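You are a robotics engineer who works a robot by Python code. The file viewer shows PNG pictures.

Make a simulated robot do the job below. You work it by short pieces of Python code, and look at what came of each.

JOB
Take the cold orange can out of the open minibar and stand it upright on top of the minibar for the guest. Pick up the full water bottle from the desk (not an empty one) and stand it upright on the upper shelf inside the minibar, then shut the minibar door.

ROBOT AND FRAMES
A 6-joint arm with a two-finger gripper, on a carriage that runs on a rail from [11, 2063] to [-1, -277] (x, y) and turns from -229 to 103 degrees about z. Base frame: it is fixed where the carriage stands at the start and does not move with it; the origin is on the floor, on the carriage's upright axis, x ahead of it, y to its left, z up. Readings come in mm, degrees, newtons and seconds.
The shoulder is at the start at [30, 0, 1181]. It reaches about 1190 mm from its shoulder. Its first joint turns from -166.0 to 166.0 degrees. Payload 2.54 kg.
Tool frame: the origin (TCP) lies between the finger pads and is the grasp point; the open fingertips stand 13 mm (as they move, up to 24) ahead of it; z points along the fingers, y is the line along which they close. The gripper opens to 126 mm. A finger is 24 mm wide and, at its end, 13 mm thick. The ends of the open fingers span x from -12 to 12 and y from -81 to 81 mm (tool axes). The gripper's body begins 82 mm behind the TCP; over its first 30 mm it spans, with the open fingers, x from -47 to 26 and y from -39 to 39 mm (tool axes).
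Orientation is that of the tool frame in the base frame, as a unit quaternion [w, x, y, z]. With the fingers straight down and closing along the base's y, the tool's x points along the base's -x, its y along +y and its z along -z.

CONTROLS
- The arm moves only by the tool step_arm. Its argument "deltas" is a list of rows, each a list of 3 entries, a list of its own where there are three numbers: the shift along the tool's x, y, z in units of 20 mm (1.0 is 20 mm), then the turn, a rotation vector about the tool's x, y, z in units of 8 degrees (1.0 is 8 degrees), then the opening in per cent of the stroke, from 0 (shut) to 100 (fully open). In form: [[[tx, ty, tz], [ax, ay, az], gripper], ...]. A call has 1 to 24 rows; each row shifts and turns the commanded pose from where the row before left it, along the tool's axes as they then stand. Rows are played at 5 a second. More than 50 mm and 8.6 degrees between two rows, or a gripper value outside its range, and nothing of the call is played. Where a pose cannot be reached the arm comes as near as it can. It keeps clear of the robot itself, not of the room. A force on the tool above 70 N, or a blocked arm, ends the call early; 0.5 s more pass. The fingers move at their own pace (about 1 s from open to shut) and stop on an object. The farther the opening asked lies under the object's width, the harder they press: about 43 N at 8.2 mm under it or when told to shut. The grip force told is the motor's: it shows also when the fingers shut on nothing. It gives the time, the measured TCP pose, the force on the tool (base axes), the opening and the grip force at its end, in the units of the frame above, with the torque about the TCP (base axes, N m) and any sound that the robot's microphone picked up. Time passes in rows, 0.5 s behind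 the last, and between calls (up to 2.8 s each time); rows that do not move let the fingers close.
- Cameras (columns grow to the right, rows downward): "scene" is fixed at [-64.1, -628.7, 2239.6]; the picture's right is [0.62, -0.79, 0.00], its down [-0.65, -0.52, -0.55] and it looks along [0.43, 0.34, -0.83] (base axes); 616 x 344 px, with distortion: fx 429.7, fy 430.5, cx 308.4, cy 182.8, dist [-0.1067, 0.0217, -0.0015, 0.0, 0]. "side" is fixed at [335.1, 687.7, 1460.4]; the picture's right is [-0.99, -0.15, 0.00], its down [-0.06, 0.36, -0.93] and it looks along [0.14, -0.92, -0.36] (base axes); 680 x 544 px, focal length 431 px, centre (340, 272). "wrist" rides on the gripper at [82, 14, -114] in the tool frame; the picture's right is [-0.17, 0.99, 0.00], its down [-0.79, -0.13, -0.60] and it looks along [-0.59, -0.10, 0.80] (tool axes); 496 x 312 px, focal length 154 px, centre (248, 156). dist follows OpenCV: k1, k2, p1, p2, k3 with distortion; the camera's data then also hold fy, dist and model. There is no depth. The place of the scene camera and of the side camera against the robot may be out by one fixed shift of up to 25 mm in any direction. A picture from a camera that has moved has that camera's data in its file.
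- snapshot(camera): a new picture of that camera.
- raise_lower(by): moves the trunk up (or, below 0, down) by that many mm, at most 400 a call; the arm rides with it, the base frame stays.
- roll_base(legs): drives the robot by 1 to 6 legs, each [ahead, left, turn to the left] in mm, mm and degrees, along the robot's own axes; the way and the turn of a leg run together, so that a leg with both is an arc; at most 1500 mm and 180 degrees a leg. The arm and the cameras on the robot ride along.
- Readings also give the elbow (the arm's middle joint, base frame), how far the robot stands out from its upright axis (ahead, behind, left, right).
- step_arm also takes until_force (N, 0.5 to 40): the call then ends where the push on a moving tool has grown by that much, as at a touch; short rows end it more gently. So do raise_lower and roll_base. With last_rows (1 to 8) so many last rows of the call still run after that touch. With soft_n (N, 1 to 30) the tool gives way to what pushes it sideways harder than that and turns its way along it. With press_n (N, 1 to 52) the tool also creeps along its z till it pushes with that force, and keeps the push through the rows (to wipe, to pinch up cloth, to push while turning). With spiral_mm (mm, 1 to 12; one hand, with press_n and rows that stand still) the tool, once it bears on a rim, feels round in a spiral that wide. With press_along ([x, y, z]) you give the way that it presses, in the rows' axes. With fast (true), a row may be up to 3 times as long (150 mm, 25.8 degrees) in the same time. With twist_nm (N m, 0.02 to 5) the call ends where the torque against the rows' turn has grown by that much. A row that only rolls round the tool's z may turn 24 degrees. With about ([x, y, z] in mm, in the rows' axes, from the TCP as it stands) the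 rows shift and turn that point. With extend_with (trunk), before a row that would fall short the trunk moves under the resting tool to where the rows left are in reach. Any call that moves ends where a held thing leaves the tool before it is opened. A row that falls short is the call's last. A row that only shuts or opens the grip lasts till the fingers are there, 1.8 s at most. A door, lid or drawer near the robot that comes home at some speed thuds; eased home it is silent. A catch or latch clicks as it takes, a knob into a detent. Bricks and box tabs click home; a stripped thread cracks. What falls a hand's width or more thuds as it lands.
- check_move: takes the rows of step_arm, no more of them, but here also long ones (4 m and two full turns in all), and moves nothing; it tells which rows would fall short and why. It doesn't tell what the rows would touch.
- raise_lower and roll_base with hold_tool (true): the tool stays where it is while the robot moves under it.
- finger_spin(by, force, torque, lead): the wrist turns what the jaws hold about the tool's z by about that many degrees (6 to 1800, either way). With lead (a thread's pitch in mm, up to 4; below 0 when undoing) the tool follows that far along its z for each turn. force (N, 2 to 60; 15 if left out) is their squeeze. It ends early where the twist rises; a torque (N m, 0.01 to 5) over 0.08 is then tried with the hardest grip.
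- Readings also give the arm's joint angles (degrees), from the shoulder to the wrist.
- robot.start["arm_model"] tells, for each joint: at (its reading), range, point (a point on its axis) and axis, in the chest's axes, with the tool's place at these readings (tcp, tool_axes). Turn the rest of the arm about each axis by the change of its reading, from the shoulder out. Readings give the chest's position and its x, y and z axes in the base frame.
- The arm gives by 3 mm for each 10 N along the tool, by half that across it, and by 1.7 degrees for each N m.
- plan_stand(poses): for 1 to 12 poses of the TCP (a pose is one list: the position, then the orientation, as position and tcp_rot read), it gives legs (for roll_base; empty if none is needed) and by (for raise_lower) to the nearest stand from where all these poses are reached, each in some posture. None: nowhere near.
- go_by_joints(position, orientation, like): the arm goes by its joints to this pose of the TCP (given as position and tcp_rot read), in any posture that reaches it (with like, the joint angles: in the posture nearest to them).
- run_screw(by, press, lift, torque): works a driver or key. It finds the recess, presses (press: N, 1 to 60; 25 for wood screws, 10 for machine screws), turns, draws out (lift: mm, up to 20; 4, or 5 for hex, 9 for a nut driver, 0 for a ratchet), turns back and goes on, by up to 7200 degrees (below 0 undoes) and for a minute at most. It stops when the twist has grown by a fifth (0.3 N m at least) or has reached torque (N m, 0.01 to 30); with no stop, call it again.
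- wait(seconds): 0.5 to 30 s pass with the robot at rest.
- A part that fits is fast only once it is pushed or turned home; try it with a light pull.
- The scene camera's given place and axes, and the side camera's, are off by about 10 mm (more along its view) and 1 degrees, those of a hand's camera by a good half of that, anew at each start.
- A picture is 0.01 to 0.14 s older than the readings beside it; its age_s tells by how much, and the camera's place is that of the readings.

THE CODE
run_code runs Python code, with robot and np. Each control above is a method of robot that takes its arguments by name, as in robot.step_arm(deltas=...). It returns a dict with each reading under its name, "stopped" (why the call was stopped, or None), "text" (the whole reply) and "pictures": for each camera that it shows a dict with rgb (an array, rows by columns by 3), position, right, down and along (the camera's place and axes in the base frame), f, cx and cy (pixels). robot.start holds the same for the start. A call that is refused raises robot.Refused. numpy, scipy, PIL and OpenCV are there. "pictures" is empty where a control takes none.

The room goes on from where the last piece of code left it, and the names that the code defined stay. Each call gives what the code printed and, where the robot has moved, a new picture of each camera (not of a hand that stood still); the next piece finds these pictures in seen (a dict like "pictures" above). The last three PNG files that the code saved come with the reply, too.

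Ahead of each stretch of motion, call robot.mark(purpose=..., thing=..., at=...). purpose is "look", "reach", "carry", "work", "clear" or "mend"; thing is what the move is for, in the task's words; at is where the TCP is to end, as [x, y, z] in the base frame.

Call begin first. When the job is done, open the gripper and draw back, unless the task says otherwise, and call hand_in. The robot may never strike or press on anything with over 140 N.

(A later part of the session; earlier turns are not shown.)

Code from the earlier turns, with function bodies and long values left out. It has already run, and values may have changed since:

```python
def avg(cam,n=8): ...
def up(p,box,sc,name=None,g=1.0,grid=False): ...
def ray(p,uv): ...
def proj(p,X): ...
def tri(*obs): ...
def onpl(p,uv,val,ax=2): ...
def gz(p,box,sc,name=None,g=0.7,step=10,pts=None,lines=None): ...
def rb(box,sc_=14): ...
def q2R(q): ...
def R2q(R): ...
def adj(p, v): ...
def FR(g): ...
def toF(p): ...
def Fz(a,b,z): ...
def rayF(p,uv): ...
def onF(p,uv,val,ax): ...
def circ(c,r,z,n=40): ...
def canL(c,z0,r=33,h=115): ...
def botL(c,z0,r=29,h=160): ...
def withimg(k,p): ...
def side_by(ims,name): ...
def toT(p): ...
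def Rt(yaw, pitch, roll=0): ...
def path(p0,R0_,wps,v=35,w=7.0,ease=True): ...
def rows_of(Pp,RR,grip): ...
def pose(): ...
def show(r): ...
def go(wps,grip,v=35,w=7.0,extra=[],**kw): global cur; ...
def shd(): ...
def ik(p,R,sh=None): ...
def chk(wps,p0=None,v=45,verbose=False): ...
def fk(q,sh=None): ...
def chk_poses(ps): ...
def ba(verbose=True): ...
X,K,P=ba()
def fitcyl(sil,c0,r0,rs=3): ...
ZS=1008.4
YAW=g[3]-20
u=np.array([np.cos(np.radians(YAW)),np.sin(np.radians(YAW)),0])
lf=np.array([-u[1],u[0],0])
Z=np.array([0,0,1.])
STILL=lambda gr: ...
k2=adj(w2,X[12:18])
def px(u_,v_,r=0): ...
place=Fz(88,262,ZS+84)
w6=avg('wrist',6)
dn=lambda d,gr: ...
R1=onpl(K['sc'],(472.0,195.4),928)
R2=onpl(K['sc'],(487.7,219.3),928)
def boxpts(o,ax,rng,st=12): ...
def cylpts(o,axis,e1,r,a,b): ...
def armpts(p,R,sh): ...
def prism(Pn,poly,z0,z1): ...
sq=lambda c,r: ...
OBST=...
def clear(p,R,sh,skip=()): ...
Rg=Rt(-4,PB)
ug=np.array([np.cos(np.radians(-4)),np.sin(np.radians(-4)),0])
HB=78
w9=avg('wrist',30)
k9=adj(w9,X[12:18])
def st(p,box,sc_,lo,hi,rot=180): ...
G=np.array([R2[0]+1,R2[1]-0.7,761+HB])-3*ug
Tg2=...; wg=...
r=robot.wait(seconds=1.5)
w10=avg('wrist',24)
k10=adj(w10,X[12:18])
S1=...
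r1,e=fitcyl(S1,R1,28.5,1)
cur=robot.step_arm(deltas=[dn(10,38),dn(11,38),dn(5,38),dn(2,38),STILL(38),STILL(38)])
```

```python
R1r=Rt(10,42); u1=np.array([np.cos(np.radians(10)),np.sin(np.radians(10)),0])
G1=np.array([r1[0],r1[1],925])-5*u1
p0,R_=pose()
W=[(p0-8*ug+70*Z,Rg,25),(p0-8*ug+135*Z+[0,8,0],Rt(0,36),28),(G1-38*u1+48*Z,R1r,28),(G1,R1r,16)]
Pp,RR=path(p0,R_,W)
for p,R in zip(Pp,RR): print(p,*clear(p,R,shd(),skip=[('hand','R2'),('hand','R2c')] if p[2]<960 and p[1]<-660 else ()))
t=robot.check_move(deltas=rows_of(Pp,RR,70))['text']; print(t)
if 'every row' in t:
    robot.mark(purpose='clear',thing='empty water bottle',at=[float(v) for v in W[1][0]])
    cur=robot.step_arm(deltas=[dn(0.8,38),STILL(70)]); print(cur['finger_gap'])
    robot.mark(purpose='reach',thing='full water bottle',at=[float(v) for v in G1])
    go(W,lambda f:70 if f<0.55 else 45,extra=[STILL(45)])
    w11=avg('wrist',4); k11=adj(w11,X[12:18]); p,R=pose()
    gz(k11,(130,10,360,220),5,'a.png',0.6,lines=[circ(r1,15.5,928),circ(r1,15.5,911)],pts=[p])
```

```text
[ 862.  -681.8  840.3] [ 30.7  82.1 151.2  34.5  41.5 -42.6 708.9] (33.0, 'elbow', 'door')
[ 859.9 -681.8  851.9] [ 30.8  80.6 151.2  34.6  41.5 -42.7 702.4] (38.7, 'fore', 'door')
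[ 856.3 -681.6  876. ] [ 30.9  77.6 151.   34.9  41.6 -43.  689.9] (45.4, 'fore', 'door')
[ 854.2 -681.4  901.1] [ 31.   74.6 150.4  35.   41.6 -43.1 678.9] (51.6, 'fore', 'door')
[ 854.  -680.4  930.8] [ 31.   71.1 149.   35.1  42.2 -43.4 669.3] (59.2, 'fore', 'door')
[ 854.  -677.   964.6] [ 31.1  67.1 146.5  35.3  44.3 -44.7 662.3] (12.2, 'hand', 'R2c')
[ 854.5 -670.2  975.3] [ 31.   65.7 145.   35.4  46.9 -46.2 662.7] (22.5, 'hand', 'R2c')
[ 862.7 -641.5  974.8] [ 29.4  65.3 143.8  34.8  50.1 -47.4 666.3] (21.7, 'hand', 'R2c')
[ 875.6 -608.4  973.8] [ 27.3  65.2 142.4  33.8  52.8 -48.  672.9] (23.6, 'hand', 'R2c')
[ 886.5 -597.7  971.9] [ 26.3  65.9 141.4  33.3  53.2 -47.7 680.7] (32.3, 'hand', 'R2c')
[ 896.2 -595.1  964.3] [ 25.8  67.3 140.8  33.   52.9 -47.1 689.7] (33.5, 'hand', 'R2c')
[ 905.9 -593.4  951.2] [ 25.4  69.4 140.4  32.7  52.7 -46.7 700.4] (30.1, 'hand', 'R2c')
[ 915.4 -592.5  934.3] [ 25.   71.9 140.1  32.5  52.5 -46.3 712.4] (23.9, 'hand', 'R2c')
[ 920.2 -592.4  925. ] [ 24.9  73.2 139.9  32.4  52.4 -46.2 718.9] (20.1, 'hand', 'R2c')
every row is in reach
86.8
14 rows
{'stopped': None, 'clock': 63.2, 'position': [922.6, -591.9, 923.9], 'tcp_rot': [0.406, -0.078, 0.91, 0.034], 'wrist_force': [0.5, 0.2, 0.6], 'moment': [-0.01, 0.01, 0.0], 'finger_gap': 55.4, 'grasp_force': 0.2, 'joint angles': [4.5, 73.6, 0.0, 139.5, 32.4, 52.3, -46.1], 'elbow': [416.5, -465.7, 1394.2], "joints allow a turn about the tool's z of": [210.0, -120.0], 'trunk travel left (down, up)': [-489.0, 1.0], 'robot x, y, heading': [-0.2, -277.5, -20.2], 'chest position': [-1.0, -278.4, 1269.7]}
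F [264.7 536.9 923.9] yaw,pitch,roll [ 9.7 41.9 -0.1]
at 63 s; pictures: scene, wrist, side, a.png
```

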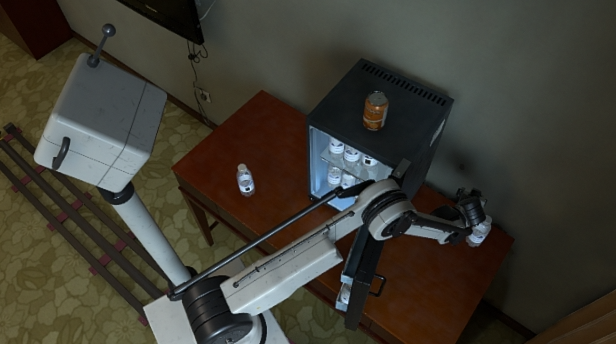

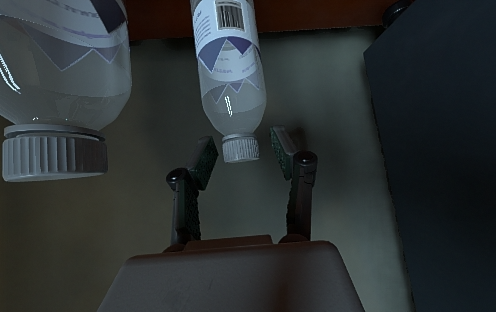

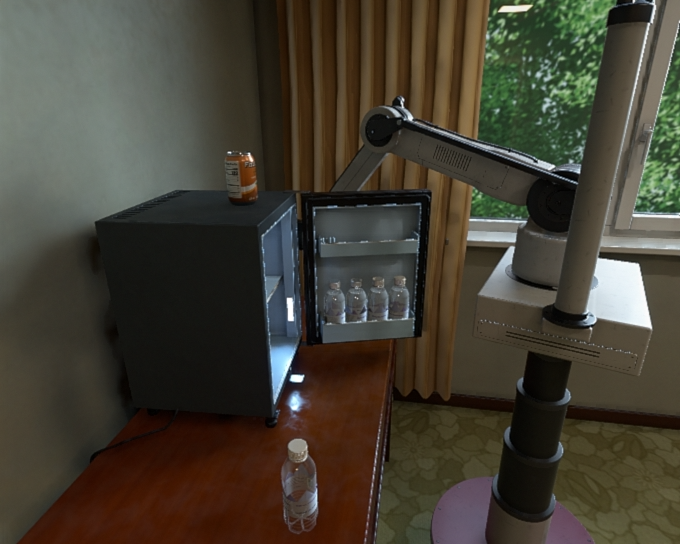

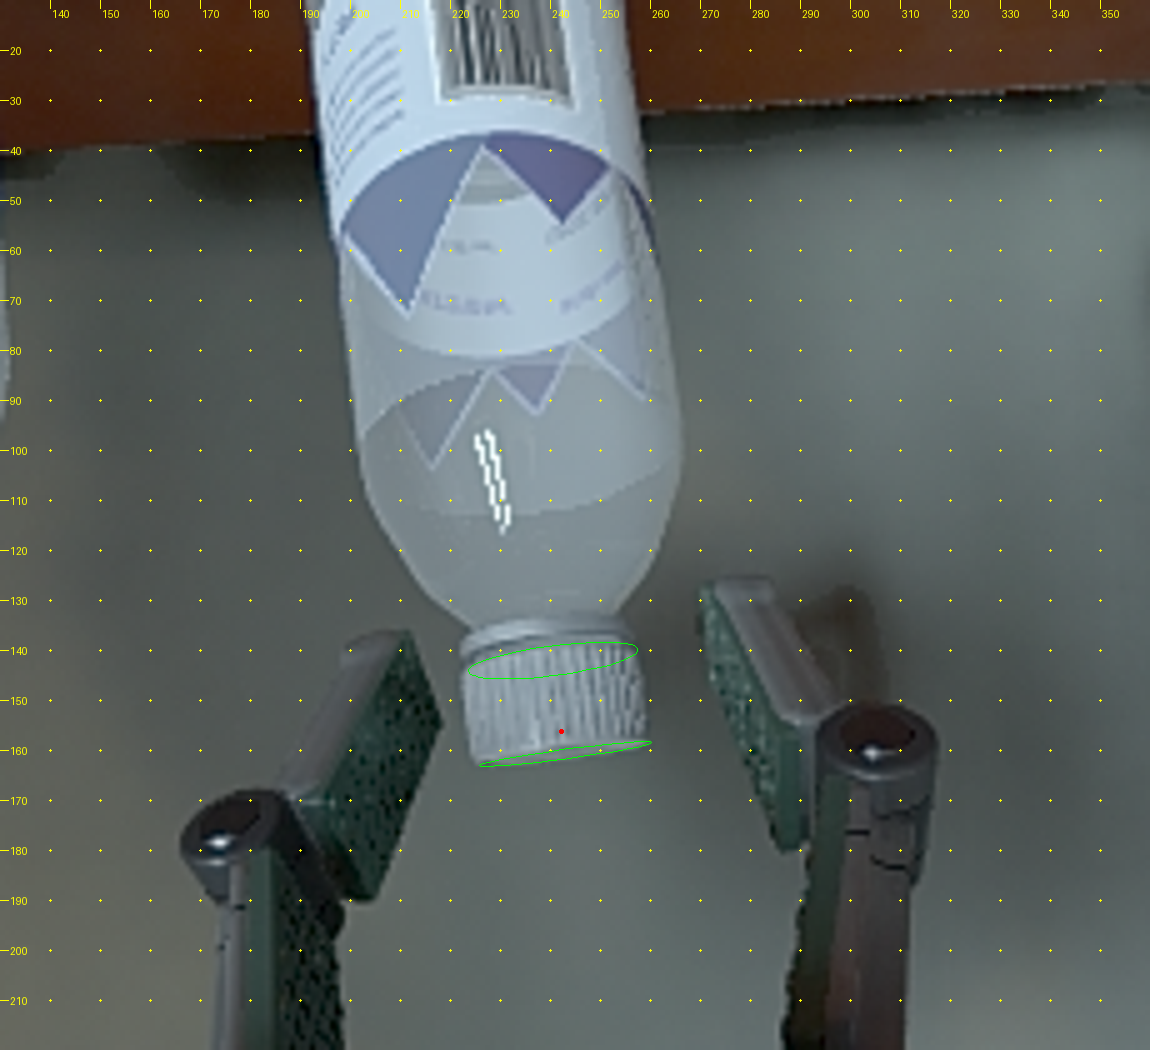

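```python
cur=robot.step_arm(deltas=[STILL(20)]); show(cur); Tg3=pose()
if cur['grasp_force']>12:
    p0,R_=pose()
    robot.mark(purpose='look',thing='third water bottle (weighing it)',at=[float(v) for v in p0+10*Z])
    cur=robot.step_arm(deltas=[dn(-5,20),dn(-5,20)]+[STILL(20)]*4); show(cur)
```

```text
{'stopped': None, 'clock': 64.0, 'position': [924.0, -591.4, 923.4], 'tcp_rot': [0.406, -0.078, 0.91, 0.034], 'wrist_force': [0.8, 0.3, 1.6], 'mean force': [0.22, -0.25, 0.53], 'moment': [-0.01, -0.02, 0.02], 'finger_gap': 24.2, 'grasp_force': 1.9, 'joint angles': [4.5, 73.5, 0.0, 139.5, 32.4, 52.3, -46.1], 'elbow': [415.4, -468.6, 1393.6], "joints allow a turn about the tool's z of": [210.0, -120.0], 'trunk travel left (down, up)': [-489.0, 1.0], 'robot x, y, heading': [-0.2, -277.5, -20.2], 'chest position': [-1.2, -278.3, 1269.7]}
F [266.1 536.5 923.4] yaw,pitch,roll [ 9.7 41.9 -0.1]
at 64 s; pictures: scene, wrist, side
```

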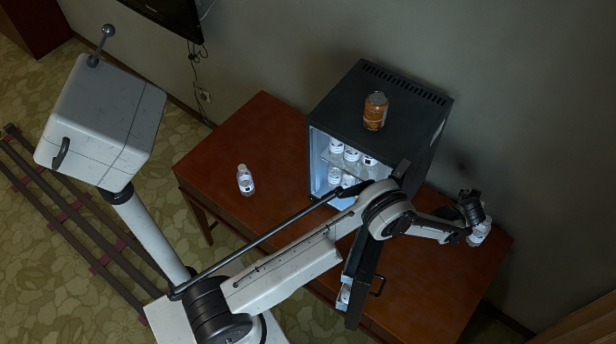

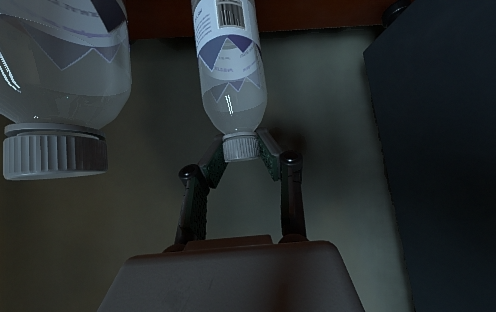

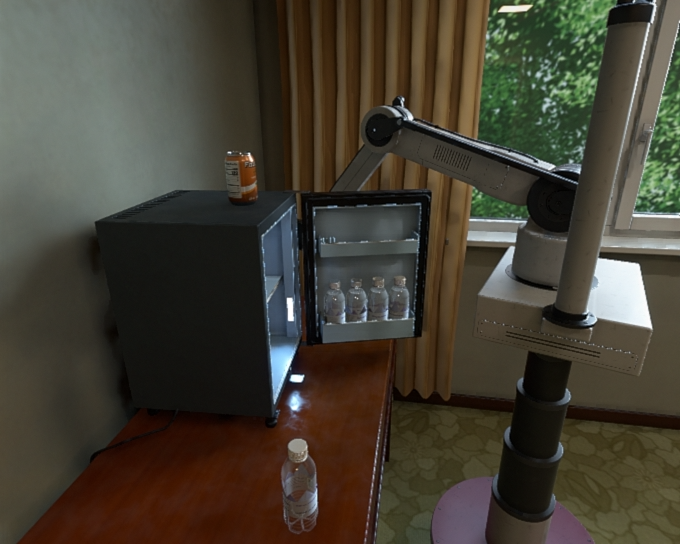

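```python
cur=robot.step_arm(deltas=[STILL(16)]); show(cur); Tg3=pose()
if cur['grasp_force']>8:
    p0,R_=pose()
    robot.mark(purpose='look',thing='third water bottle (weighing it)',at=[float(v) for v in p0+10*Z])
    cur=robot.step_arm(deltas=[dn(-5,16),dn(-5,16)]+[STILL(16)]*4); show(cur)
```

```text
{'stopped': None, 'clock': 64.8, 'position': [923.9, -591.4, 923.4], 'tcp_rot': [0.406, -0.078, 0.91, 0.034], 'wrist_force': [-0.1, 0.1, 1.2], 'mean force': [0.17, 0.14, 1.57], 'moment': [0.03, 0.0, 0.02], 'finger_gap': 23.4, 'grasp_force': 21.2, 'joint angles': [4.5, 73.5, 0.0, 139.6, 32.4, 52.3, -46.1], 'elbow': [415.4, -468.6, 1393.6], "joints allow a turn about the tool's z of": [210.0, -120.0], 'trunk travel left (down, up)': [-489.0, 1.0], 'robot x, y, heading': [-0.2, -277.5, -20.2], 'chest position': [-1.2, -278.3, 1269.7]}
F [266.  536.5 923.4] yaw,pitch,roll [ 9.7 41.9 -0.1]
{'stopped': None, 'clock': 66.1, 'position': [921.5, -592.1, 934.4], 'tcp_rot': [0.406, -0.078, 0.91, 0.034], 'wrist_force': [-0.1, 0.0, -0.4], 'mean force': [0.0, 0.08, -0.09], 'moment': [0.03, 0.02, -0.01], 'finger_gap': 23.4, 'grasp_force': 20.7, 'joint angles': [4.5, 72.4, 0.0, 139.2, 32.5, 52.3, -46.1], 'elbow': [414.3, -467.0, 1406.0], "joints allow a turn about the tool's z of": [210.0, -120.0], 'trunk travel left (down, up)': [-489.0, 1.0], 'robot x, y, heading': [-0.2, -277.5, -20.2], 'chest position': [-1.1, -278.4, 1269.7]}
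F [263.6 537.  934.4] yaw,pitch,roll [ 9.7 41.9 -0.1]
at 66 s; pictures: scene, wrist, side
```

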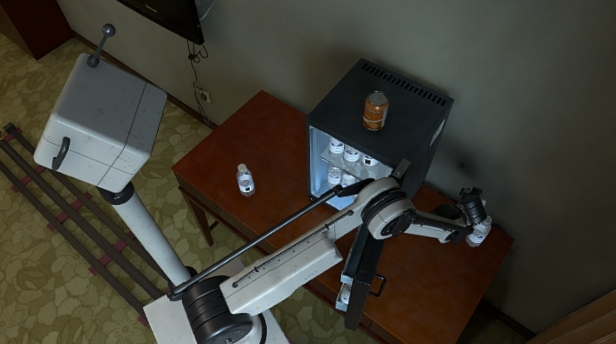

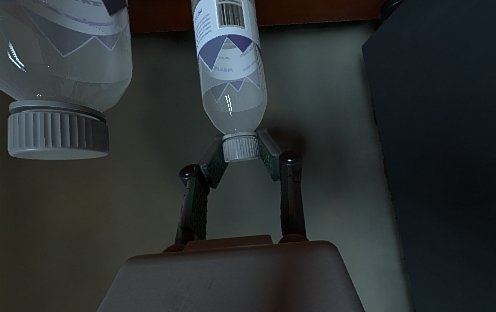

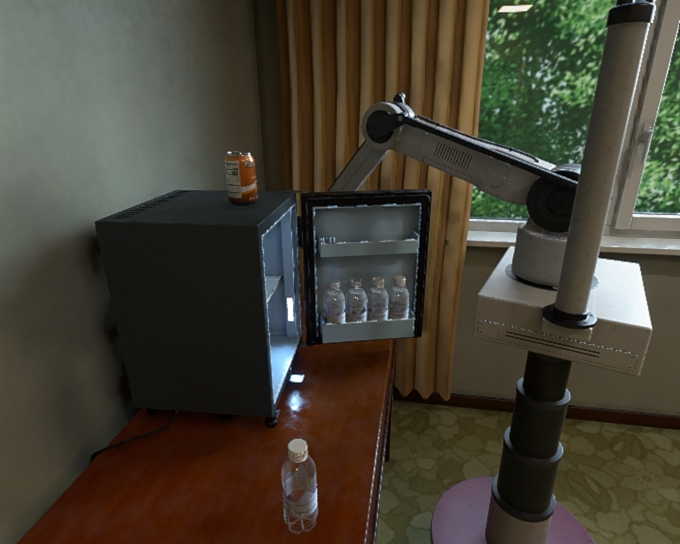

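```python
robot.mark(purpose='mend',thing='empty water bottle',at=[float(v) for v in Tg3[0]])
p0,R_=pose()
cur=robot.step_arm(deltas=[dn(6,16),dn(4.2,16),STILL(16),STILL(16)]); show(cur)
x_,e=tri((K['w1'],(221,154)),(k2,(239.5,201.5))); print('box corner',toF(x_),e, onF(k2,(239.5,201.5),69.4,0))
PI2=25; Rp=Rt(YAW,PI2); DZ=220
Sx=avg('side',4); ksx=adj(Sx,X[6:12]); botn=onpl(ksx,(298.3,445.8),P['cap'][2]); print(botn)
gz(ksx,(265,425,335,544),8,'a.png',0.7,lines=botL([510.3,149.4],761,h=167))
GB=np.array([510.3,149.4,761+80])-4*u
bpre=GB-72*u+28*Z
p0,R_=pose()
W=[(p0-38*u1+50*Z,R_,22),(np.array([780,-610,1150]),Rt(4,38),40),(np.array([650,-545,1325]),Rt(-4,34),42),(np.array([540,-400,1345]),Rt(-10,31),42),(np.array([480,-150,1250]),Rt(-14,28),44),(bpre+DZ*Z,Rp,44)]
Pp,RR=path(p0,R_,W)
for p,R in zip(Pp,RR): print(p,*clear(p,R,shd()))
chk(W)
sh=shd()-DZ*Z; PL=Fz(85,264.5,ZS+80)-4*u
for nm,p in [('bpre',bpre),('GB',GB),('up',GB+[0,-20,90]),('mid',[520,-60,1060]),('pre',PL-165*u+35*lf+20*Z),('pl',PL)]: print(nm,ik(p,Rp,sh))
print('door',ik([345,-548,1205],Rt(-30,85),sh),ik([575,-110,1205],Rt(3,60),sh))
```

```text
{'stopped': None, 'clock': 67.0, 'position': [922.1, -591.7, 924.5], 'tcp_rot': [0.406, -0.078, 0.91, 0.034], 'wrist_force': [0.6, 0.6, 0.4], 'mean force': [-0.39, -0.15, 0.37], 'moment': [0.0, -0.04, 0.01], 'finger_gap': 23.4, 'grasp_force': 21.1, 'joint angles': [4.5, 73.4, 0.0, 139.6, 32.5, 52.3, -46.2], 'elbow': [416.0, -468.0, 1396.3], "joints allow a turn about the tool's z of": [210.0, -120.0], 'trunk travel left (down, up)': [-489.0, 1.0], 'robot x, y, heading': [-0.2, -277.5, -20.2], 'chest position': [-1.2, -278.3, 1269.7]}
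F [264.2 536.7 924.5] yaw,pitch,roll [ 9.7 41.9 -0.1]
box corner [  69.3  287.2 1154.1] [1.1 1.1] [  69.4  285.9 1153.5]
[509.8 149.7 927.8]
[ 922.1 -591.7  924.5] [ 24.7  73.4 139.8  32.2  52.1 -45.8 720. ] (21.0, 'hand', 'R2c')
[ 916.8 -592.8  930.7] [ 25.   72.3 140.2  32.3  52.3 -46.1 714.2] (22.3, 'hand', 'R2c')
[ 904.7 -595.1  946.2] [ 25.5  69.8 140.8  32.7  52.5 -46.6 700.7] (25.0, 'hand', 'R2c')
[ 891.  -597.3  965.4] [ 26.1  66.9 141.3  33.1  52.9 -47.3 685.3] (29.8, 'hand', 'R2c')
[ 875.4 -599.7  988.6] [ 26.7  63.4 141.7  33.5  53.1 -47.9 667.7] (38.5, 'hand', 'R2c')
[ 857.3 -602.6 1018.7] [ 27.5  59.1 141.9  34.   52.8 -48.2 646. ] (65.3, 'hand', 'R2c')
[ 837.4 -605.5 1053.7] [ 28.3  54.2 141.7  34.6  52.  -48.3 621.9] (65.2, 'fe', 'door')
[ 816.2 -608.  1090.8] [ 29.2  49.1 141.2  35.2  51.1 -48.3 597.4] (55.9, 'fe', 'door')
[ 794.5 -609.6 1127.3] [ 30.   43.9 140.3  35.7  50.1 -48.2 573.9] (50.9, 'fe', 'door')
[ 772.7 -609.7 1161.3] [ 30.7  38.9 139.1  36.   49.2 -48.1 552.2] (55.0, 'fe', 'door')
[ 750.3 -604.8 1198.6] [ 31.1  33.2 137.2  36.1  48.1 -47.6 530.1] (70.8, 'fe', 'door')
[ 727.1 -595.1 1237.9] [ 31.2  27.  134.7  35.7  46.8 -46.5 507.9] (97.1, 'fe', 'door')
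[ 703.4 -581.8 1274.8] [ 30.9  20.7 132.   35.1  45.3 -45.  486.3] (94.0, 'hand', 'door')
[ 679.3 -566.  1304.6] [ 30.4  14.7 129.5  34.1  43.7 -43.2 464.4] (81.5, 'hand', 'door')
[ 655.2 -548.8 1323. ] [ 29.7   9.6 128.2  32.9  41.9 -41.  440.2] (70.9, 'hand', 'door')
[ 629.8 -527.8 1330.7] [ 28.6   4.9 128.1  31.1  40.1 -38.2 410.4] (62.1, 'hand', 'door')
[ 601.8 -497.9 1336.9] [ 26.2  -0.7 127.7  27.6  37.6 -33.4 375.7] (64.6, 'hand', 'door')
[ 574.7 -462.3 1341.6] [ 22.6  -6.7 126.7  21.8  34.9 -26.  341.5] (67.5, 'hand', 'door')
[ 551.6 -424.8 1344.4] [ 17.6 -12.2 125.5  13.3  32.4 -15.6 312.5] (81.7, 'hand', 'door')
[ 535.6 -388.6 1344.6] [ 11.6 -16.2 124.5   2.3  30.9  -2.7 291.4] (82.0, 'hand', 'door')
[ 523.2 -351.4 1338.1] [  4.6 -18.3 125.  -11.   30.9  12.7 272.1] (75.6, 'hand', 'door')
[ 512.4 -312.5 1325.4] [ -3.6 -18.5 127.5 -24.8  33.2  28.9 253.7] (75.5, 'hand', 'door')
[ 503.  -272.5 1308.4] [-12.4 -16.4 131.7 -36.7  37.6  43.3 238.4] (94.6, 'hand', 'door')
[ 494.7 -232.1 1289.1] [-21.1 -12.1 137.4 -45.5  43.5  54.5 228.6] (113.5, 'hand', 'fridge')
[ 487.3 -191.8 1269.3] [-29.3  -6.2 143.7 -51.4  49.8  62.8 226.3] (112.1, 'hand', 'fridge')
[ 480.4 -152.4 1251. ] [-36.6   0.3 149.3 -55.4  55.9  68.9 232.2] (113.9, 'hand', 'fridge')
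[ 473.9 -113.8 1234.1] [-42.9   6.6 153.8 -58.1  61.4  73.4 245.1] (118.7, 'hand', 'fridge')
[ 467.6  -75.3 1216.7] [-48.3  12.8 157.4 -60.   66.4  77.  263.7] (132.0, 'hand', 'fridge')
[ 461.6  -36.9 1198.6] [-53.   18.8 160.  -61.4  70.8  79.8 287.3] (147.6, 'hand', 'fridge')
[ 456.     1.4 1179.9] [-57.   24.4 161.7 -62.5  74.6  82.1 314.8] (163.3, 'hand', 'fridge')
[ 450.9   39.5 1160.7] [-60.3  29.6 162.5 -63.2  77.9  84.  345.6] (178.9, 'hand', 'fridge')
[ 446.3   77.6 1140.9] [-63.2  34.7 162.6 -63.8  80.7  85.5 378.9] (195.9, 'hand', 'fridge')
[ 442.3  115.4 1120.6] [-65.6  39.5 162.1 -64.3  83.1  86.7 414.3] (217.7, 'hand', 'fridge')
[ 439.1  153.1 1099.7] [-67.6  44.2 161.  -64.8  85.2  87.8 451.3] (242.8, 'hand', 'fridge')
[ 437.7  171.9 1089. ] [-68.5  46.5 160.3 -64.9  86.1  88.2 470.3] (256.3, 'hand', 'fridge')
would fall short: row 13, 14, 15, 16, 17 (row 13: the arm would meet the robot's body; short by 21.0 mm and 0.0 degrees; no clear posture reaches the last pose from here; it does with the tool turned by [-2.0, 23.0, -19.0] degrees about the base axes; with extend_with the robot looks for a place from which the rows are in reach)
bpre [-68.5  46.5 160.3 -64.9  86.1  88.2 470.3]
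GB [-61.3  50.6 162.  -64.6  79.6  85.1 485.6]
up [-60.3  38.  154.1 -64.5  78.7  84.7 456.1]
mid [-45.3   8.5 143.6 -62.3  65.3  77.6 329.7]
pre [-17.1  -4.1 134.2 -50.4  41.6  58.3 307.9]
pl [ -2.9  13.9 135.7 -36.4  31.7  40.9 419.3]
door [ 39.7 -15.7  95.6   0.8  85.1  -9.7 486.2] [-21.8  -5.2 102.  -10.6  61.8  21.5 511.3]
at 67 s; pictures: scene, wrist, side, a.png
```

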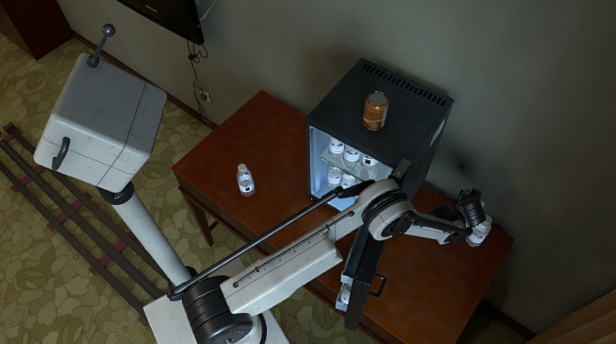

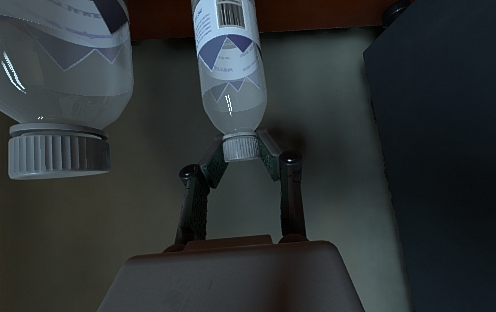

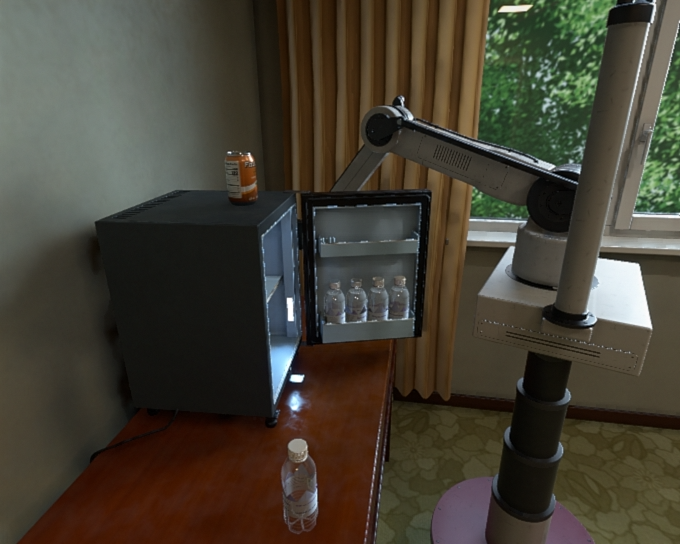

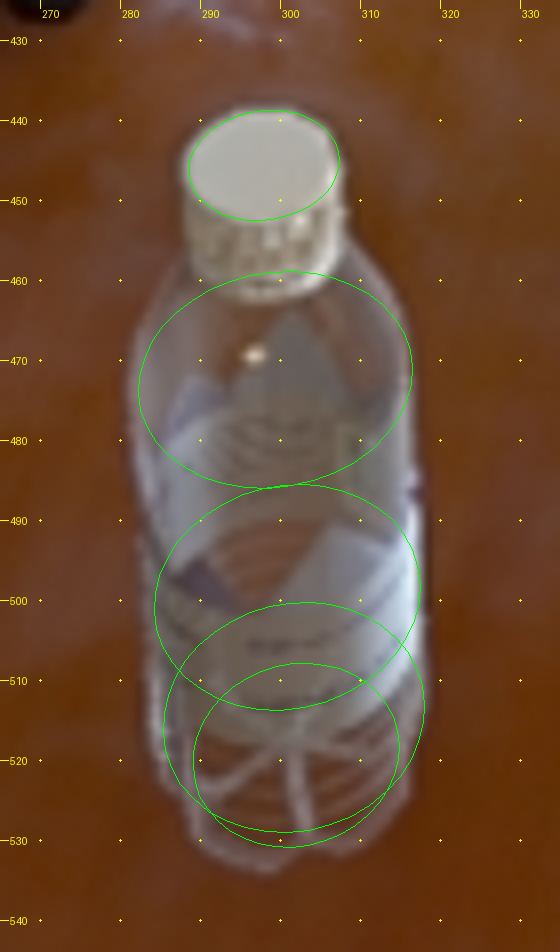

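```python
HD=20.2
for j2,j3 in ((5,135),(25,150),(48,160)):
    ps=[fk([25,40,110,0,40,0]),fk([-10,j2,j3-20,0,40,0]),fk([-10,j2,j3,0,40,0])]+[fk([j1,j2,j3,0,40,0]) for j1 in range(-20,-80,-5)]
    print(j2,chk_poses(ps)[:130])
for j2 in (-15,0,15):
    ps=[fk([25,40,110,0,40,0]),fk([0,j2,j2+120,0,40,0])]+[fk([0,j2,j2+k,0,40,0]) for k in range(130,156,3)]
    print('fold',j2,chk_poses(ps)[:130])
```

```text
5 would fall short: row 2, 3, 4, 5, 6, 7, 8, 9, 10, 11, 12, 13, 14, 15 (row 2: the arm would meet the robot's body; short by 143.0 m
25 would fall short: row 6, 7, 8, 9, 10, 11, 12, 13, 14, 15 (row 6: the arm would meet the robot's body; short by 34.0 mm and 2.0 deg
48 would fall short: row 13, 14, 15 (row 13: the arm would meet the robot's body; short by 5.0 mm and 0.0 degrees; no clear posture r
fold -15 every row is in reach
fold 0 every row is in reach
fold 15 would fall short: row 11 (row 11: joint 3 at its end (1 is at the shoulder); short by 11.0 mm and 0.0 degrees; the last pose is in
at 67 s; pictures: scene, wrist, side
```

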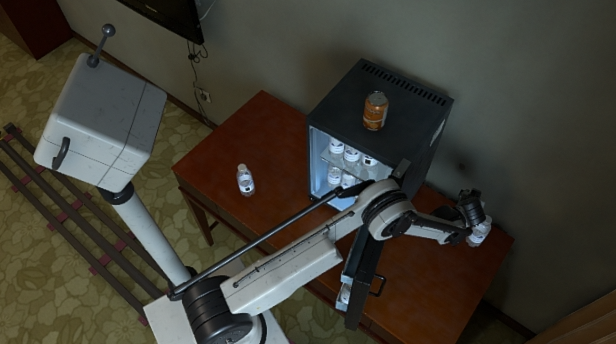

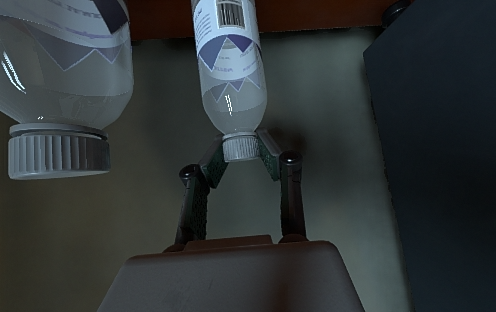

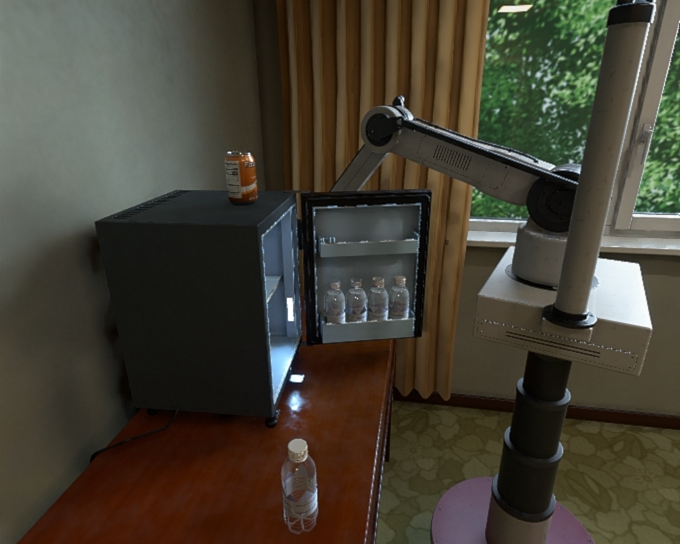

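```python
YB=48; Rb=Rt(YB,PI2); ub=np.array([np.cos(np.radians(YB)),np.sin(np.radians(YB)),0])
DZ=370; DY=357
GB=np.array([510.6,149.8,761+80])-4*ub; bpre=GB-75*ub+40*Z
p0,R_=pose(); end=bpre+[-1.8,-DY,DZ]
W=[(p0-38*u1+50*Z,R_,22),(np.array([780,-605,1150]),Rt(10,38),40),(np.array([655,-535,1320]),Rt(14,34),42),(np.array([545,-395,1325]),Rt(28,30),42),(end,Rb,42)]
Pp,RR=path(p0,R_,W)
cl=[]
for p,R in zip(Pp,RR):
    q,b=clear(p,R,shd()); cl.append(b[0]); print(p,q,b)
rows=rows_of(Pp,RR,lambda f:45 if f<0.4 else 70)
t=robot.check_move(deltas=rows[:24])['text']; print(t,len(rows))
cl2=[clear(end+[0,dy,0],Rb,shd()+[0,dy,0])[1] for dy in range(0,360,40)]+[clear(end+[0,DY,-dz],Rb,shd()+[0,DY,-dz])[1] for dz in (100,200,300,370)]; print(cl2)
sh=shd()+[0,DY,-DZ]; print(ik(GB,Rb,sh))
if 'every row' in t and len(rows)<=24 and min(cl[4:])>35 and min(c[0] for c in cl2)>35:
    robot.mark(purpose='clear',thing='empty water bottle',at=[float(v) for v in W[0][0]])
    cur=robot.step_arm(deltas=[STILL(45)]+rows[:4])
    robot.mark(purpose='reach',thing='water bottle (the clear one, left on the desk)',at=[float(v) for v in GB])
    cur=robot.step_arm(deltas=rows[4:]); show(cur)
    if not cur['stopped']:
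        cur=robot.roll_base(legs=[[-121.6,335.7,0]]); show(cur)
```

```text
[ 922.1 -591.7  924.5] [ 24.7  73.4 139.8  32.2  52.1 -45.8 720. ] (21.0, 'hand', 'R2c')
[ 916.7 -593.   930.7] [ 25.   72.3 140.2  32.3  52.3 -46.1 714.2] (22.2, 'hand', 'R2c')
[ 904.6 -595.5  946.4] [ 25.5  69.8 140.8  32.7  52.5 -46.7 700.7] (24.9, 'hand', 'R2c')
[ 890.8 -597.6  965.8] [ 26.1  66.8 141.3  33.1  52.9 -47.3 685.1] (29.8, 'hand', 'R2c')
[ 875.  -599.3  989.3] [ 26.8  63.3 141.7  33.6  53.2 -48.  667.2] (39.2, 'hand', 'R2c')
[ 856.6 -601.1 1019.9] [ 27.6  59.  141.8  34.6  53.3 -49.2 646. ] (66.5, 'hand', 'R2c')
[ 836.4 -602.7 1055.3] [ 28.6  54.2 141.4  36.   53.4 -50.7 623.4] (68.3, 'fe', 'door')
[ 815.  -604.1 1092.8] [ 29.7  49.2 140.6  37.7  53.4 -52.4 601. ] (62.3, 'fe', 'door')
[ 793.1 -604.9 1129.5] [ 30.8  44.2 139.5  39.4  53.6 -54.1 580.2] (61.4, 'fe', 'door')
[ 771.4 -604.4 1163.7] [ 31.8  39.4 138.1  40.8  53.9 -55.7 561.4] (68.1, 'fe', 'door')
[ 749.1 -598.4 1202.8] [ 32.6  33.9 135.8  42.2  54.3 -57.2 542.7] (84.6, 'fe', 'door')
[ 726.2 -586.9 1243.9] [ 33.1  28.  132.9  43.5  54.6 -58.6 524.6] (110.1, 'fe', 'door')
[ 702.8 -571.5 1281. ] [ 33.4  22.2 130.1  44.8  55.  -60.1 506.9] (97.0, 'hand', 'fridge')
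[ 678.9 -553.6 1308.4] [ 33.6  17.  128.   46.2  55.5 -61.5 487.9] (87.6, 'hand', 'fridge')
[ 654.7 -534.7 1320. ] [ 33.8  13.1 127.9  47.7  56.2 -63.1 464.4] (78.2, 'hand', 'door')
[ 629.4 -510.  1322. ] [ 33.7   9.7 129.   49.4  57.2 -65.1 435.8] (62.3, 'hand', 'door')
[ 603.1 -477.  1323.5] [ 33.2   6.  129.9  51.4  58.8 -67.5 405.3] (53.4, 'hand', 'door')
[ 577.  -440.4 1324.5] [ 32.3   2.3 130.7  53.5  60.7 -70.1 375.4] (48.4, 'hand', 'door')
[ 552.1 -404.8 1325. ] [ 31.2  -1.1 131.4  55.4  62.8 -72.5 348.2] (46.2, 'hand', 'door')
[ 529.  -373.  1322.1] [ 30.2  -3.6 132.4  57.4  65.  -74.9 323.5] (40.7, 'hand', 'door')
[ 506.9 -341.9 1309.5] [ 29.2  -4.3 135.6  59.3  67.6 -77.2 296.6] (37.2, 'hand', 'door')
[ 485.8 -311.2 1289.2] [ 27.9  -3.  140.8  61.3  70.5 -79.6 268.9] (42.2, 'hand', 'door')
[ 465.6 -280.9 1264.3] [ 26.4   0.5 148.1  63.2  73.5 -81.8 242.8] (55.9, 'hand', 'door')
[ 455.9 -265.9 1251. ] [ 25.4   3.1 152.3  64.1  75.  -82.8 231.3] (57.9, 'wrist', 'door')
every row is in reach 23
[(57.9, 'wrist', 'door'), (76.9, 'wrist', 'door'), (103.1, 'wrist', 'door'), (118.4, 'hand', 'fridge'), (116.4, 'hand', 'fridge'), (114.5, 'hand', 'fridge'), (115.2, 'hand', 'fridge'), (128.1, 'hand', 'fridge'), (150.7, 'hand', 'fridge'), (175.3, 'hand', 'fridge'), (175.3, 'hand', 'fridge'), (141.6, 'hand', 'desk'), (74.5, 'hand', 'desk')]
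[ 13.4  14.9 161.3  62.   64.3 -77.  250.8]
{'stopped': None, 'clock': 73.5, 'position': [452.3, -268.9, 1251.3], 'tcp_rot': [0.492, -0.344, 0.77, 0.217], 'wrist_force': [0.7, 1.0, -0.4], 'moment': [0.0, -0.01, 0.01], 'finger_gap': 87.3, 'grasp_force': 0.1, 'joint angles': [6.1, 2.8, 0.0, 151.9, 64.3, 75.9, -83.6], 'elbow': [46.4, -296.3, 1715.6], "joints allow a turn about the tool's z of": [250.0, -80.0], 'trunk travel left (down, up)': [-489.0, 1.0], 'robot x, y, heading': [-0.2, -277.5, -20.2], 'chest position': [-1.0, -278.4, 1269.7]}
F [-189.5  191.7 1251.3] yaw,pitch,roll [47.9 25.  -0.3]
{'stopped': None, 'clock': 76.5, 'position': [455.1, 97.8, 1251.6], 'tcp_rot': [0.491, -0.347, 0.768, 0.22], 'wrist_force': [0.8, 0.1, 0.4], 'moment': [0.0, 0.01, -0.01], 'finger_gap': 87.3, 'grasp_force': 0.0, 'joint angles': [6.1, 2.8, 0.0, 151.8, 64.3, 75.9, -83.5], 'elbow': [48.2, 67.5, 1715.2], 'trunk travel left (down, up)': [-489.0, 1.0], 'robot x, y, heading': [1.9, 87.8, -19.7], 'chest position': [1.3, 87.6, 1268.3]}
F [-169.2 -174.4 1251.6] yaw,pitch,roll [48.5 24.9 -0.2]
at 76 s; pictures: scene, wrist, side
```

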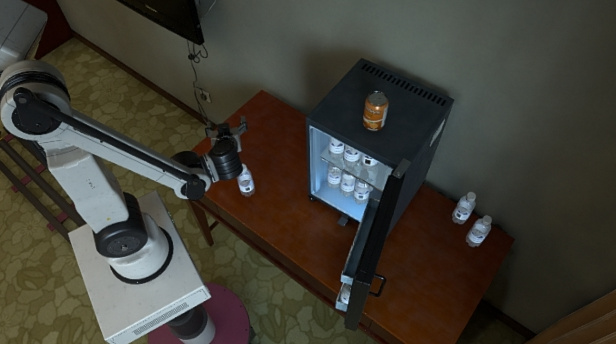

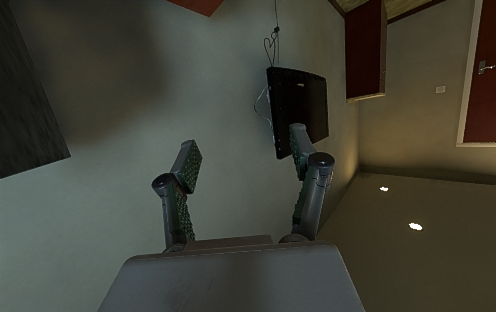

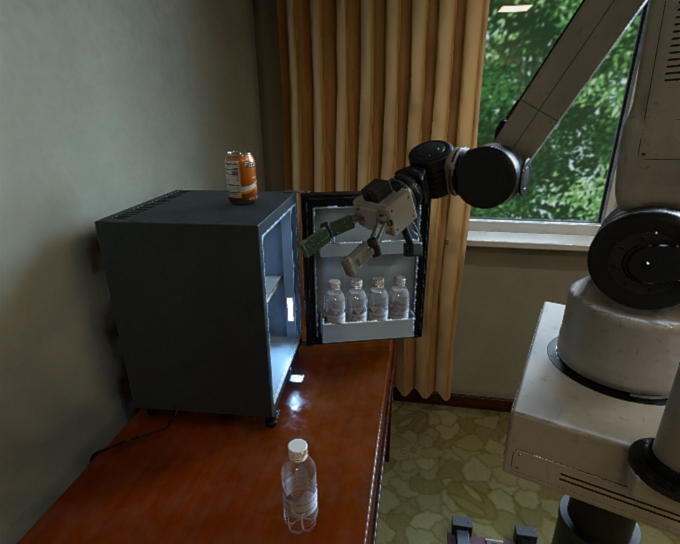

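```python
cur=robot.raise_lower(by=-DZ); show(cur)
w12=avg('wrist',10); k12=adj(w12,X[12:18])
gz(k12,(170,10,300,200),6,'a.png',0.7,lines=botL([510.6,149.8],761,h=167))
PLc=Fz(85,263.5,ZS+80); PL=PLc-4*u
WC=[(GB+[0,-4,35],Rb,18),(np.array([515,70,985]),Rt(36,PI2),36),(np.array([530,-90,1090]),Rt(8,PI2),38),(PL-165*u+35*lf+16*Z,Rp,34),(PL-115*u+14*lf+11*Z,Rp,24),(PL-70*u+1*lf+9*Z,Rp,18)]
Pp,RR=path(*pose(),[(GB,Rb)]+WC+[(PL+8*Z,Rp)])
for p,R in zip(Pp,RR): print(toF(p),*clear(p,R,shd(),skip=[('hand','fridge')]))
chk([(GB,Rb)]+WC+[(PL+8*Z,Rp)])
```

```text
{'stopped': None, 'clock': 81.4, 'position': [455.5, 98.5, 885.0], 'tcp_rot': [0.491, -0.347, 0.768, 0.22], 'wrist_force': [-0.1, 0.1, -0.7], 'moment': [0.01, -0.03, -0.03], 'finger_gap': 87.3, 'grasp_force': 0.0, 'joint angles': [6.0, 2.5, 0.0, 151.5, 64.3, 75.9, -83.5], 'elbow': [44.5, 69.0, 1346.9], 'trunk travel left (down, up)': [-119.0, 371.0], 'robot x, y, heading': [1.9, 87.9, -19.7], 'chest position': [0.1, 88.0, 897.5]}
F [-168.7 -175.1  885. ] yaw,pitch,roll [48.5 24.9 -0.2]
[-168.7 -175.1  885. ] [ 26.    2.  150.7  64.3  75.9 -83.5 234.2] (77.7, 'hand', 'desk')
[-151.7 -189.7  868.2] [ 22.3   6.5 155.   63.8  72.5 -81.7 236.3] (57.0, 'hand', 'desk')
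[-124.2 -212.6  847.1] [ 16.8  12.7 159.6  62.8  67.4 -78.8 246.6] (34.6, 'hand', 'desk')
[-114.  -220.9  841.1] [ 14.9  14.5 160.7  62.4  65.6 -77.8 252.1] (28.7, 'hand', 'desk')
[-114.1 -219.5  855. ] [ 15.1  11.5 157.3  62.4  65.8 -77.9 255.2] (42.6, 'hand', 'desk')
[-114.2 -216.5  878.1] [ 15.6   6.9 151.7  62.5  66.2 -78.2 262.1] (65.7, 'hand', 'desk')
[-113.8 -205.1  905.2] [ 16.9   1.7 145.3  62.4  66.  -78.  270.5] (92.8, 'hand', 'desk')
[-112.7 -184.   937.3] [ 19.1  -4.1 137.9  62.2  64.8 -77.3 282. ] (124.9, 'hand', 'desk')
[-111.4 -158.7  968.8] [ 21.6  -9.  131.   61.7  63.2 -76.4 296.4] (156.5, 'hand', 'desk')
[-110.2 -133.7  995.1] [ 24.  -12.4 125.5  61.3  61.5 -75.3 310.9] (182.7, 'hand', 'desk')
[-109.3 -105.3 1021. ] [ 26.4 -15.2 120.3  60.6  59.4 -74.  327. ] (201.7, 'wrist', 'fridge')
[-108.4  -73.6 1046.2] [ 28.9 -17.4 115.6  59.6  56.6 -72.1 344.6] (206.3, 'wrist', 'fridge')
[-107.1  -40.1 1068. ] [ 31.2 -18.5 111.9  58.3  53.5 -69.8 362. ] (210.9, 'wrist', 'fridge')
[-105.2   -6.4 1083.8] [ 33.1 -18.7 109.5  56.6  50.2 -67.1 377.1] (213.2, 'wrist', 'fridge')
[-102.3   26.1 1091.5] [ 34.6 -18.  108.6  54.6  46.8 -64.1 387.8] (192.0, 'hand', 'rack')
[ -97.1   61.  1096.1] [ 35.5 -16.6 108.4  51.1  42.3 -59.2 398.2] (154.5, 'hand', 'rack')
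[ -89.4   97.2 1099.9] [ 35.7 -14.6 108.4  45.9  37.4 -52.4 411. ] (116.2, 'hand', 'rack')
[ -79.7  131.4 1102.7] [ 35.9 -12.  108.7  39.8  33.4 -45.  426.3] (80.8, 'hand', 'rack')
[ -68.4  160.4 1104.2] [ 36.2  -9.  109.1  35.7  31.4 -40.1 443. ] (51.7, 'hand', 'rack')
[ -55.2  181.7 1104. ] [ 37.   -5.9 109.6  36.   31.5 -40.4 459.7] (34.5, 'hand', 'rack')
[ -37.   198.2 1101.3] [ 37.2  -2.5 110.3  36.1  31.6 -40.6 476.6] (25.2, 'hand', 'rack')
[ -19.6  211.7 1099.2] [ 37.1   0.4 110.7  36.   31.5 -40.4 492.5] (18.6, 'hand', 'rack')
[  -6.5  222.4 1098.3] [ 37.1   2.6 110.7  36.   31.5 -40.4 505.5] (13.0, 'hand', 'rack')
[   7.2  232.2 1097.7] [ 36.9   4.7 110.7  35.8  31.4 -40.2 518.7] (8.5, 'hand', 'rack')
[  28.5  243.3 1097.1] [ 36.4   7.7 110.4  35.1  31.1 -39.4 537.8] (5.5, 'hand', 'rack')
[  61.8  255.7 1096.6] [ 35.3  11.8 109.7  33.5  30.5 -37.6 565.8] (28.4, 'hand', 'rack')
[  81.2  262.1 1096.4] [ 34.6  14.2 109.1  32.6  30.1 -36.5 582.2] (17.9, 'wrist', 'fridge')
every row is in reach
at 81 s; pictures: scene, wrist, side, a.png
```

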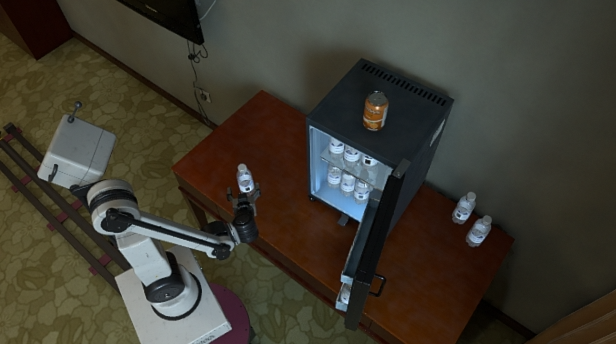

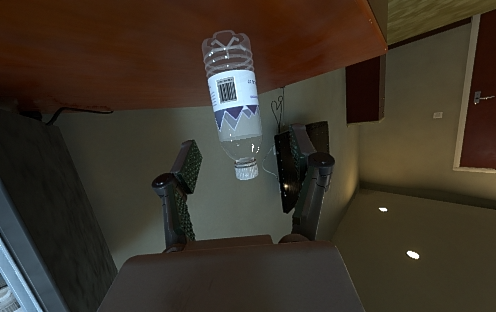

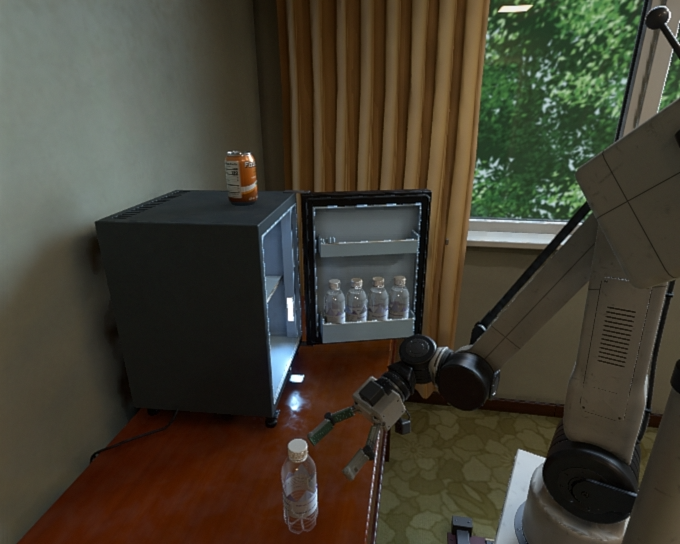

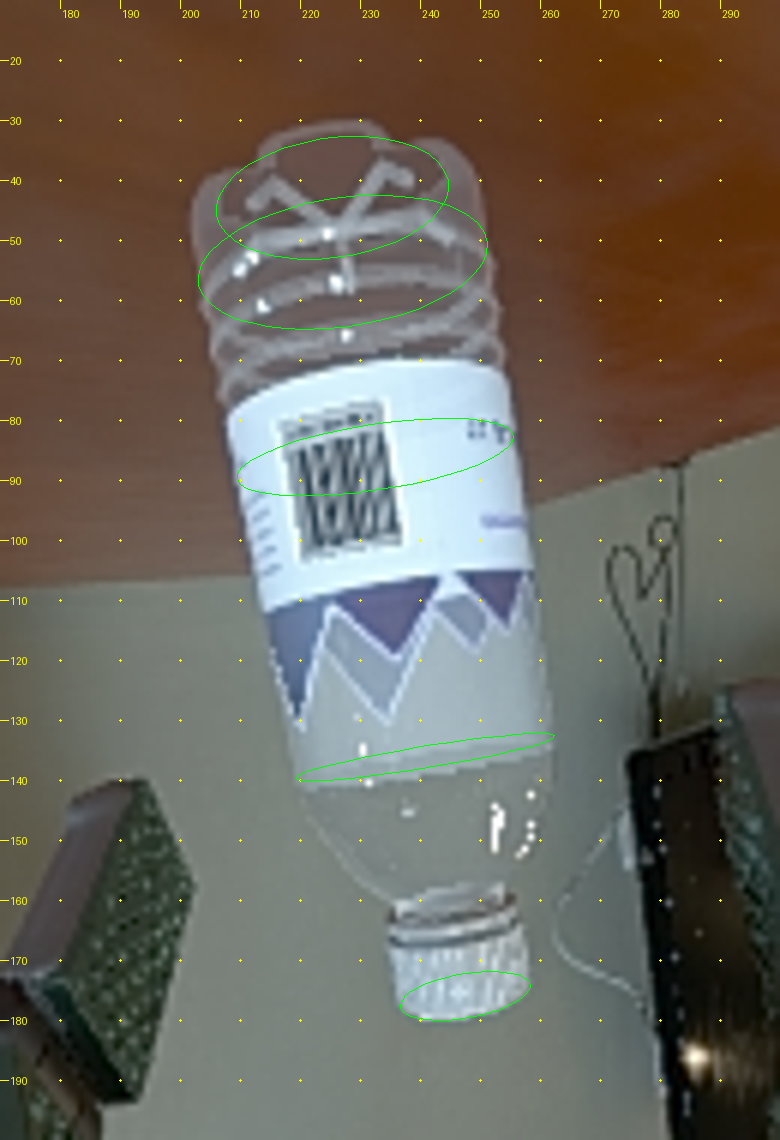

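```python
GB=np.array([510.5,148.8,761+80])-4*ub
r=go([(GB-35*ub+12*Z,Rb,22),(GB,Rb,15)],70)
if not r['stopped']:
    cur=robot.step_arm(deltas=[STILL(38.5)]); show(cur); Tg4=pose()
    wg4=robot.snapshot(camera='wrist')['pictures']['wrist']
    if 48<cur['finger_gap']<60:
        robot.mark(purpose='carry',thing='water bottle',at=[float(v) for v in PL])
        WC[0]=(Tg4[0]+[0,-4,35],Rb,18)
        go(WC,38.5,extra=[STILL(38.5)]*2)
        w13=avg('wrist',6); k13=adj(w13,X[12:18]); T13=pose()
        L=botL(PLc,ZS,h=167)+botL(T13[0]+4*u,T13[0][2]-(Tg4[0][2]-761),h=167)
        gz(k13,(140,20,390,260),5,'a.png',0.7,lines=L)
        gz(adj(avg('side',4),X[6:12]),(245,185,385,325),8,'b.png',0.6,lines=L[5:])
```

```text
6 rows
{'stopped': None, 'clock': 83.1, 'position': [507.1, 145.4, 838.5], 'tcp_rot': [0.492, -0.343, 0.77, 0.217], 'wrist_force': [0.2, 0.1, -0.1], 'moment': [-0.01, -0.01, 0.0], 'finger_gap': 87.3, 'grasp_force': 0.1, 'joint angles': [-4.8, 15.4, 0.0, 161.9, 62.5, 65.7, -78.1], 'elbow': [143.9, 46.8, 1329.5], "joints allow a turn about the tool's z of": [250.0, -90.0], 'trunk travel left (down, up)': [-119.0, 371.0], 'robot x, y, heading': [1.9, 87.9, -19.7], 'chest position': [0.2, 88.0, 897.6]}
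F [-114.9 -219.5  838.5] yaw,pitch,roll [47.8 24.9 -0.2]
{'stopped': None, 'clock': 84.3, 'position': [507.0, 145.4, 838.5], 'tcp_rot': [0.492, -0.343, 0.77, 0.217], 'wrist_force': [-0.5, -0.3, 0.5], 'mean force': [0.05, -0.13, -0.09], 'moment': [-0.01, -0.01, -0.01], 'finger_gap': 52.8, 'grasp_force': 25.2, 'joint angles': [-4.8, 15.4, 0.0, 161.9, 62.5, 65.7, -78.1], 'elbow': [143.9, 46.8, 1329.5], "joints allow a turn about the tool's z of": [250.0, -90.0], 'trunk travel left (down, up)': [-119.0, 371.0], 'robot x, y, heading': [1.9, 87.9, -19.7], 'chest position': [0.1, 88.0, 897.6]}
F [-115.  -219.5  838.5] yaw,pitch,roll [47.8 24.9 -0.2]
24 rows
{'stopped': None, 'clock': 89.2, 'position': [661.6, -304.0, 1097.8], 'tcp_rot': [0.531, 0.126, 0.835, -0.077], 'wrist_force': [0.3, 0.4, -0.2], 'mean force': [0.39, -0.11, -0.2], 'moment': [0.0, 0.04, 0.03], 'finger_gap': 52.8, 'grasp_force': 25.1, 'joint angles': [16.6, 6.3, 0.0, 110.7, 35.7, 31.4, -39.8], 'elbow': [67.8, 49.9, 1340.8], "joints allow a turn about the tool's z of": [210.0, -130.0], 'trunk travel left (down, up)': [-119.0, 371.0], 'robot x, y, heading': [1.9, 87.9, -19.7], 'chest position': [0.1, 88.0, 897.6]}
F [  17.8  236.8 1097.8] yaw,pitch,roll [-16.8  25.1   0.3]
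at 89 s; pictures: scene, wrist, side, a.png, b.png
```

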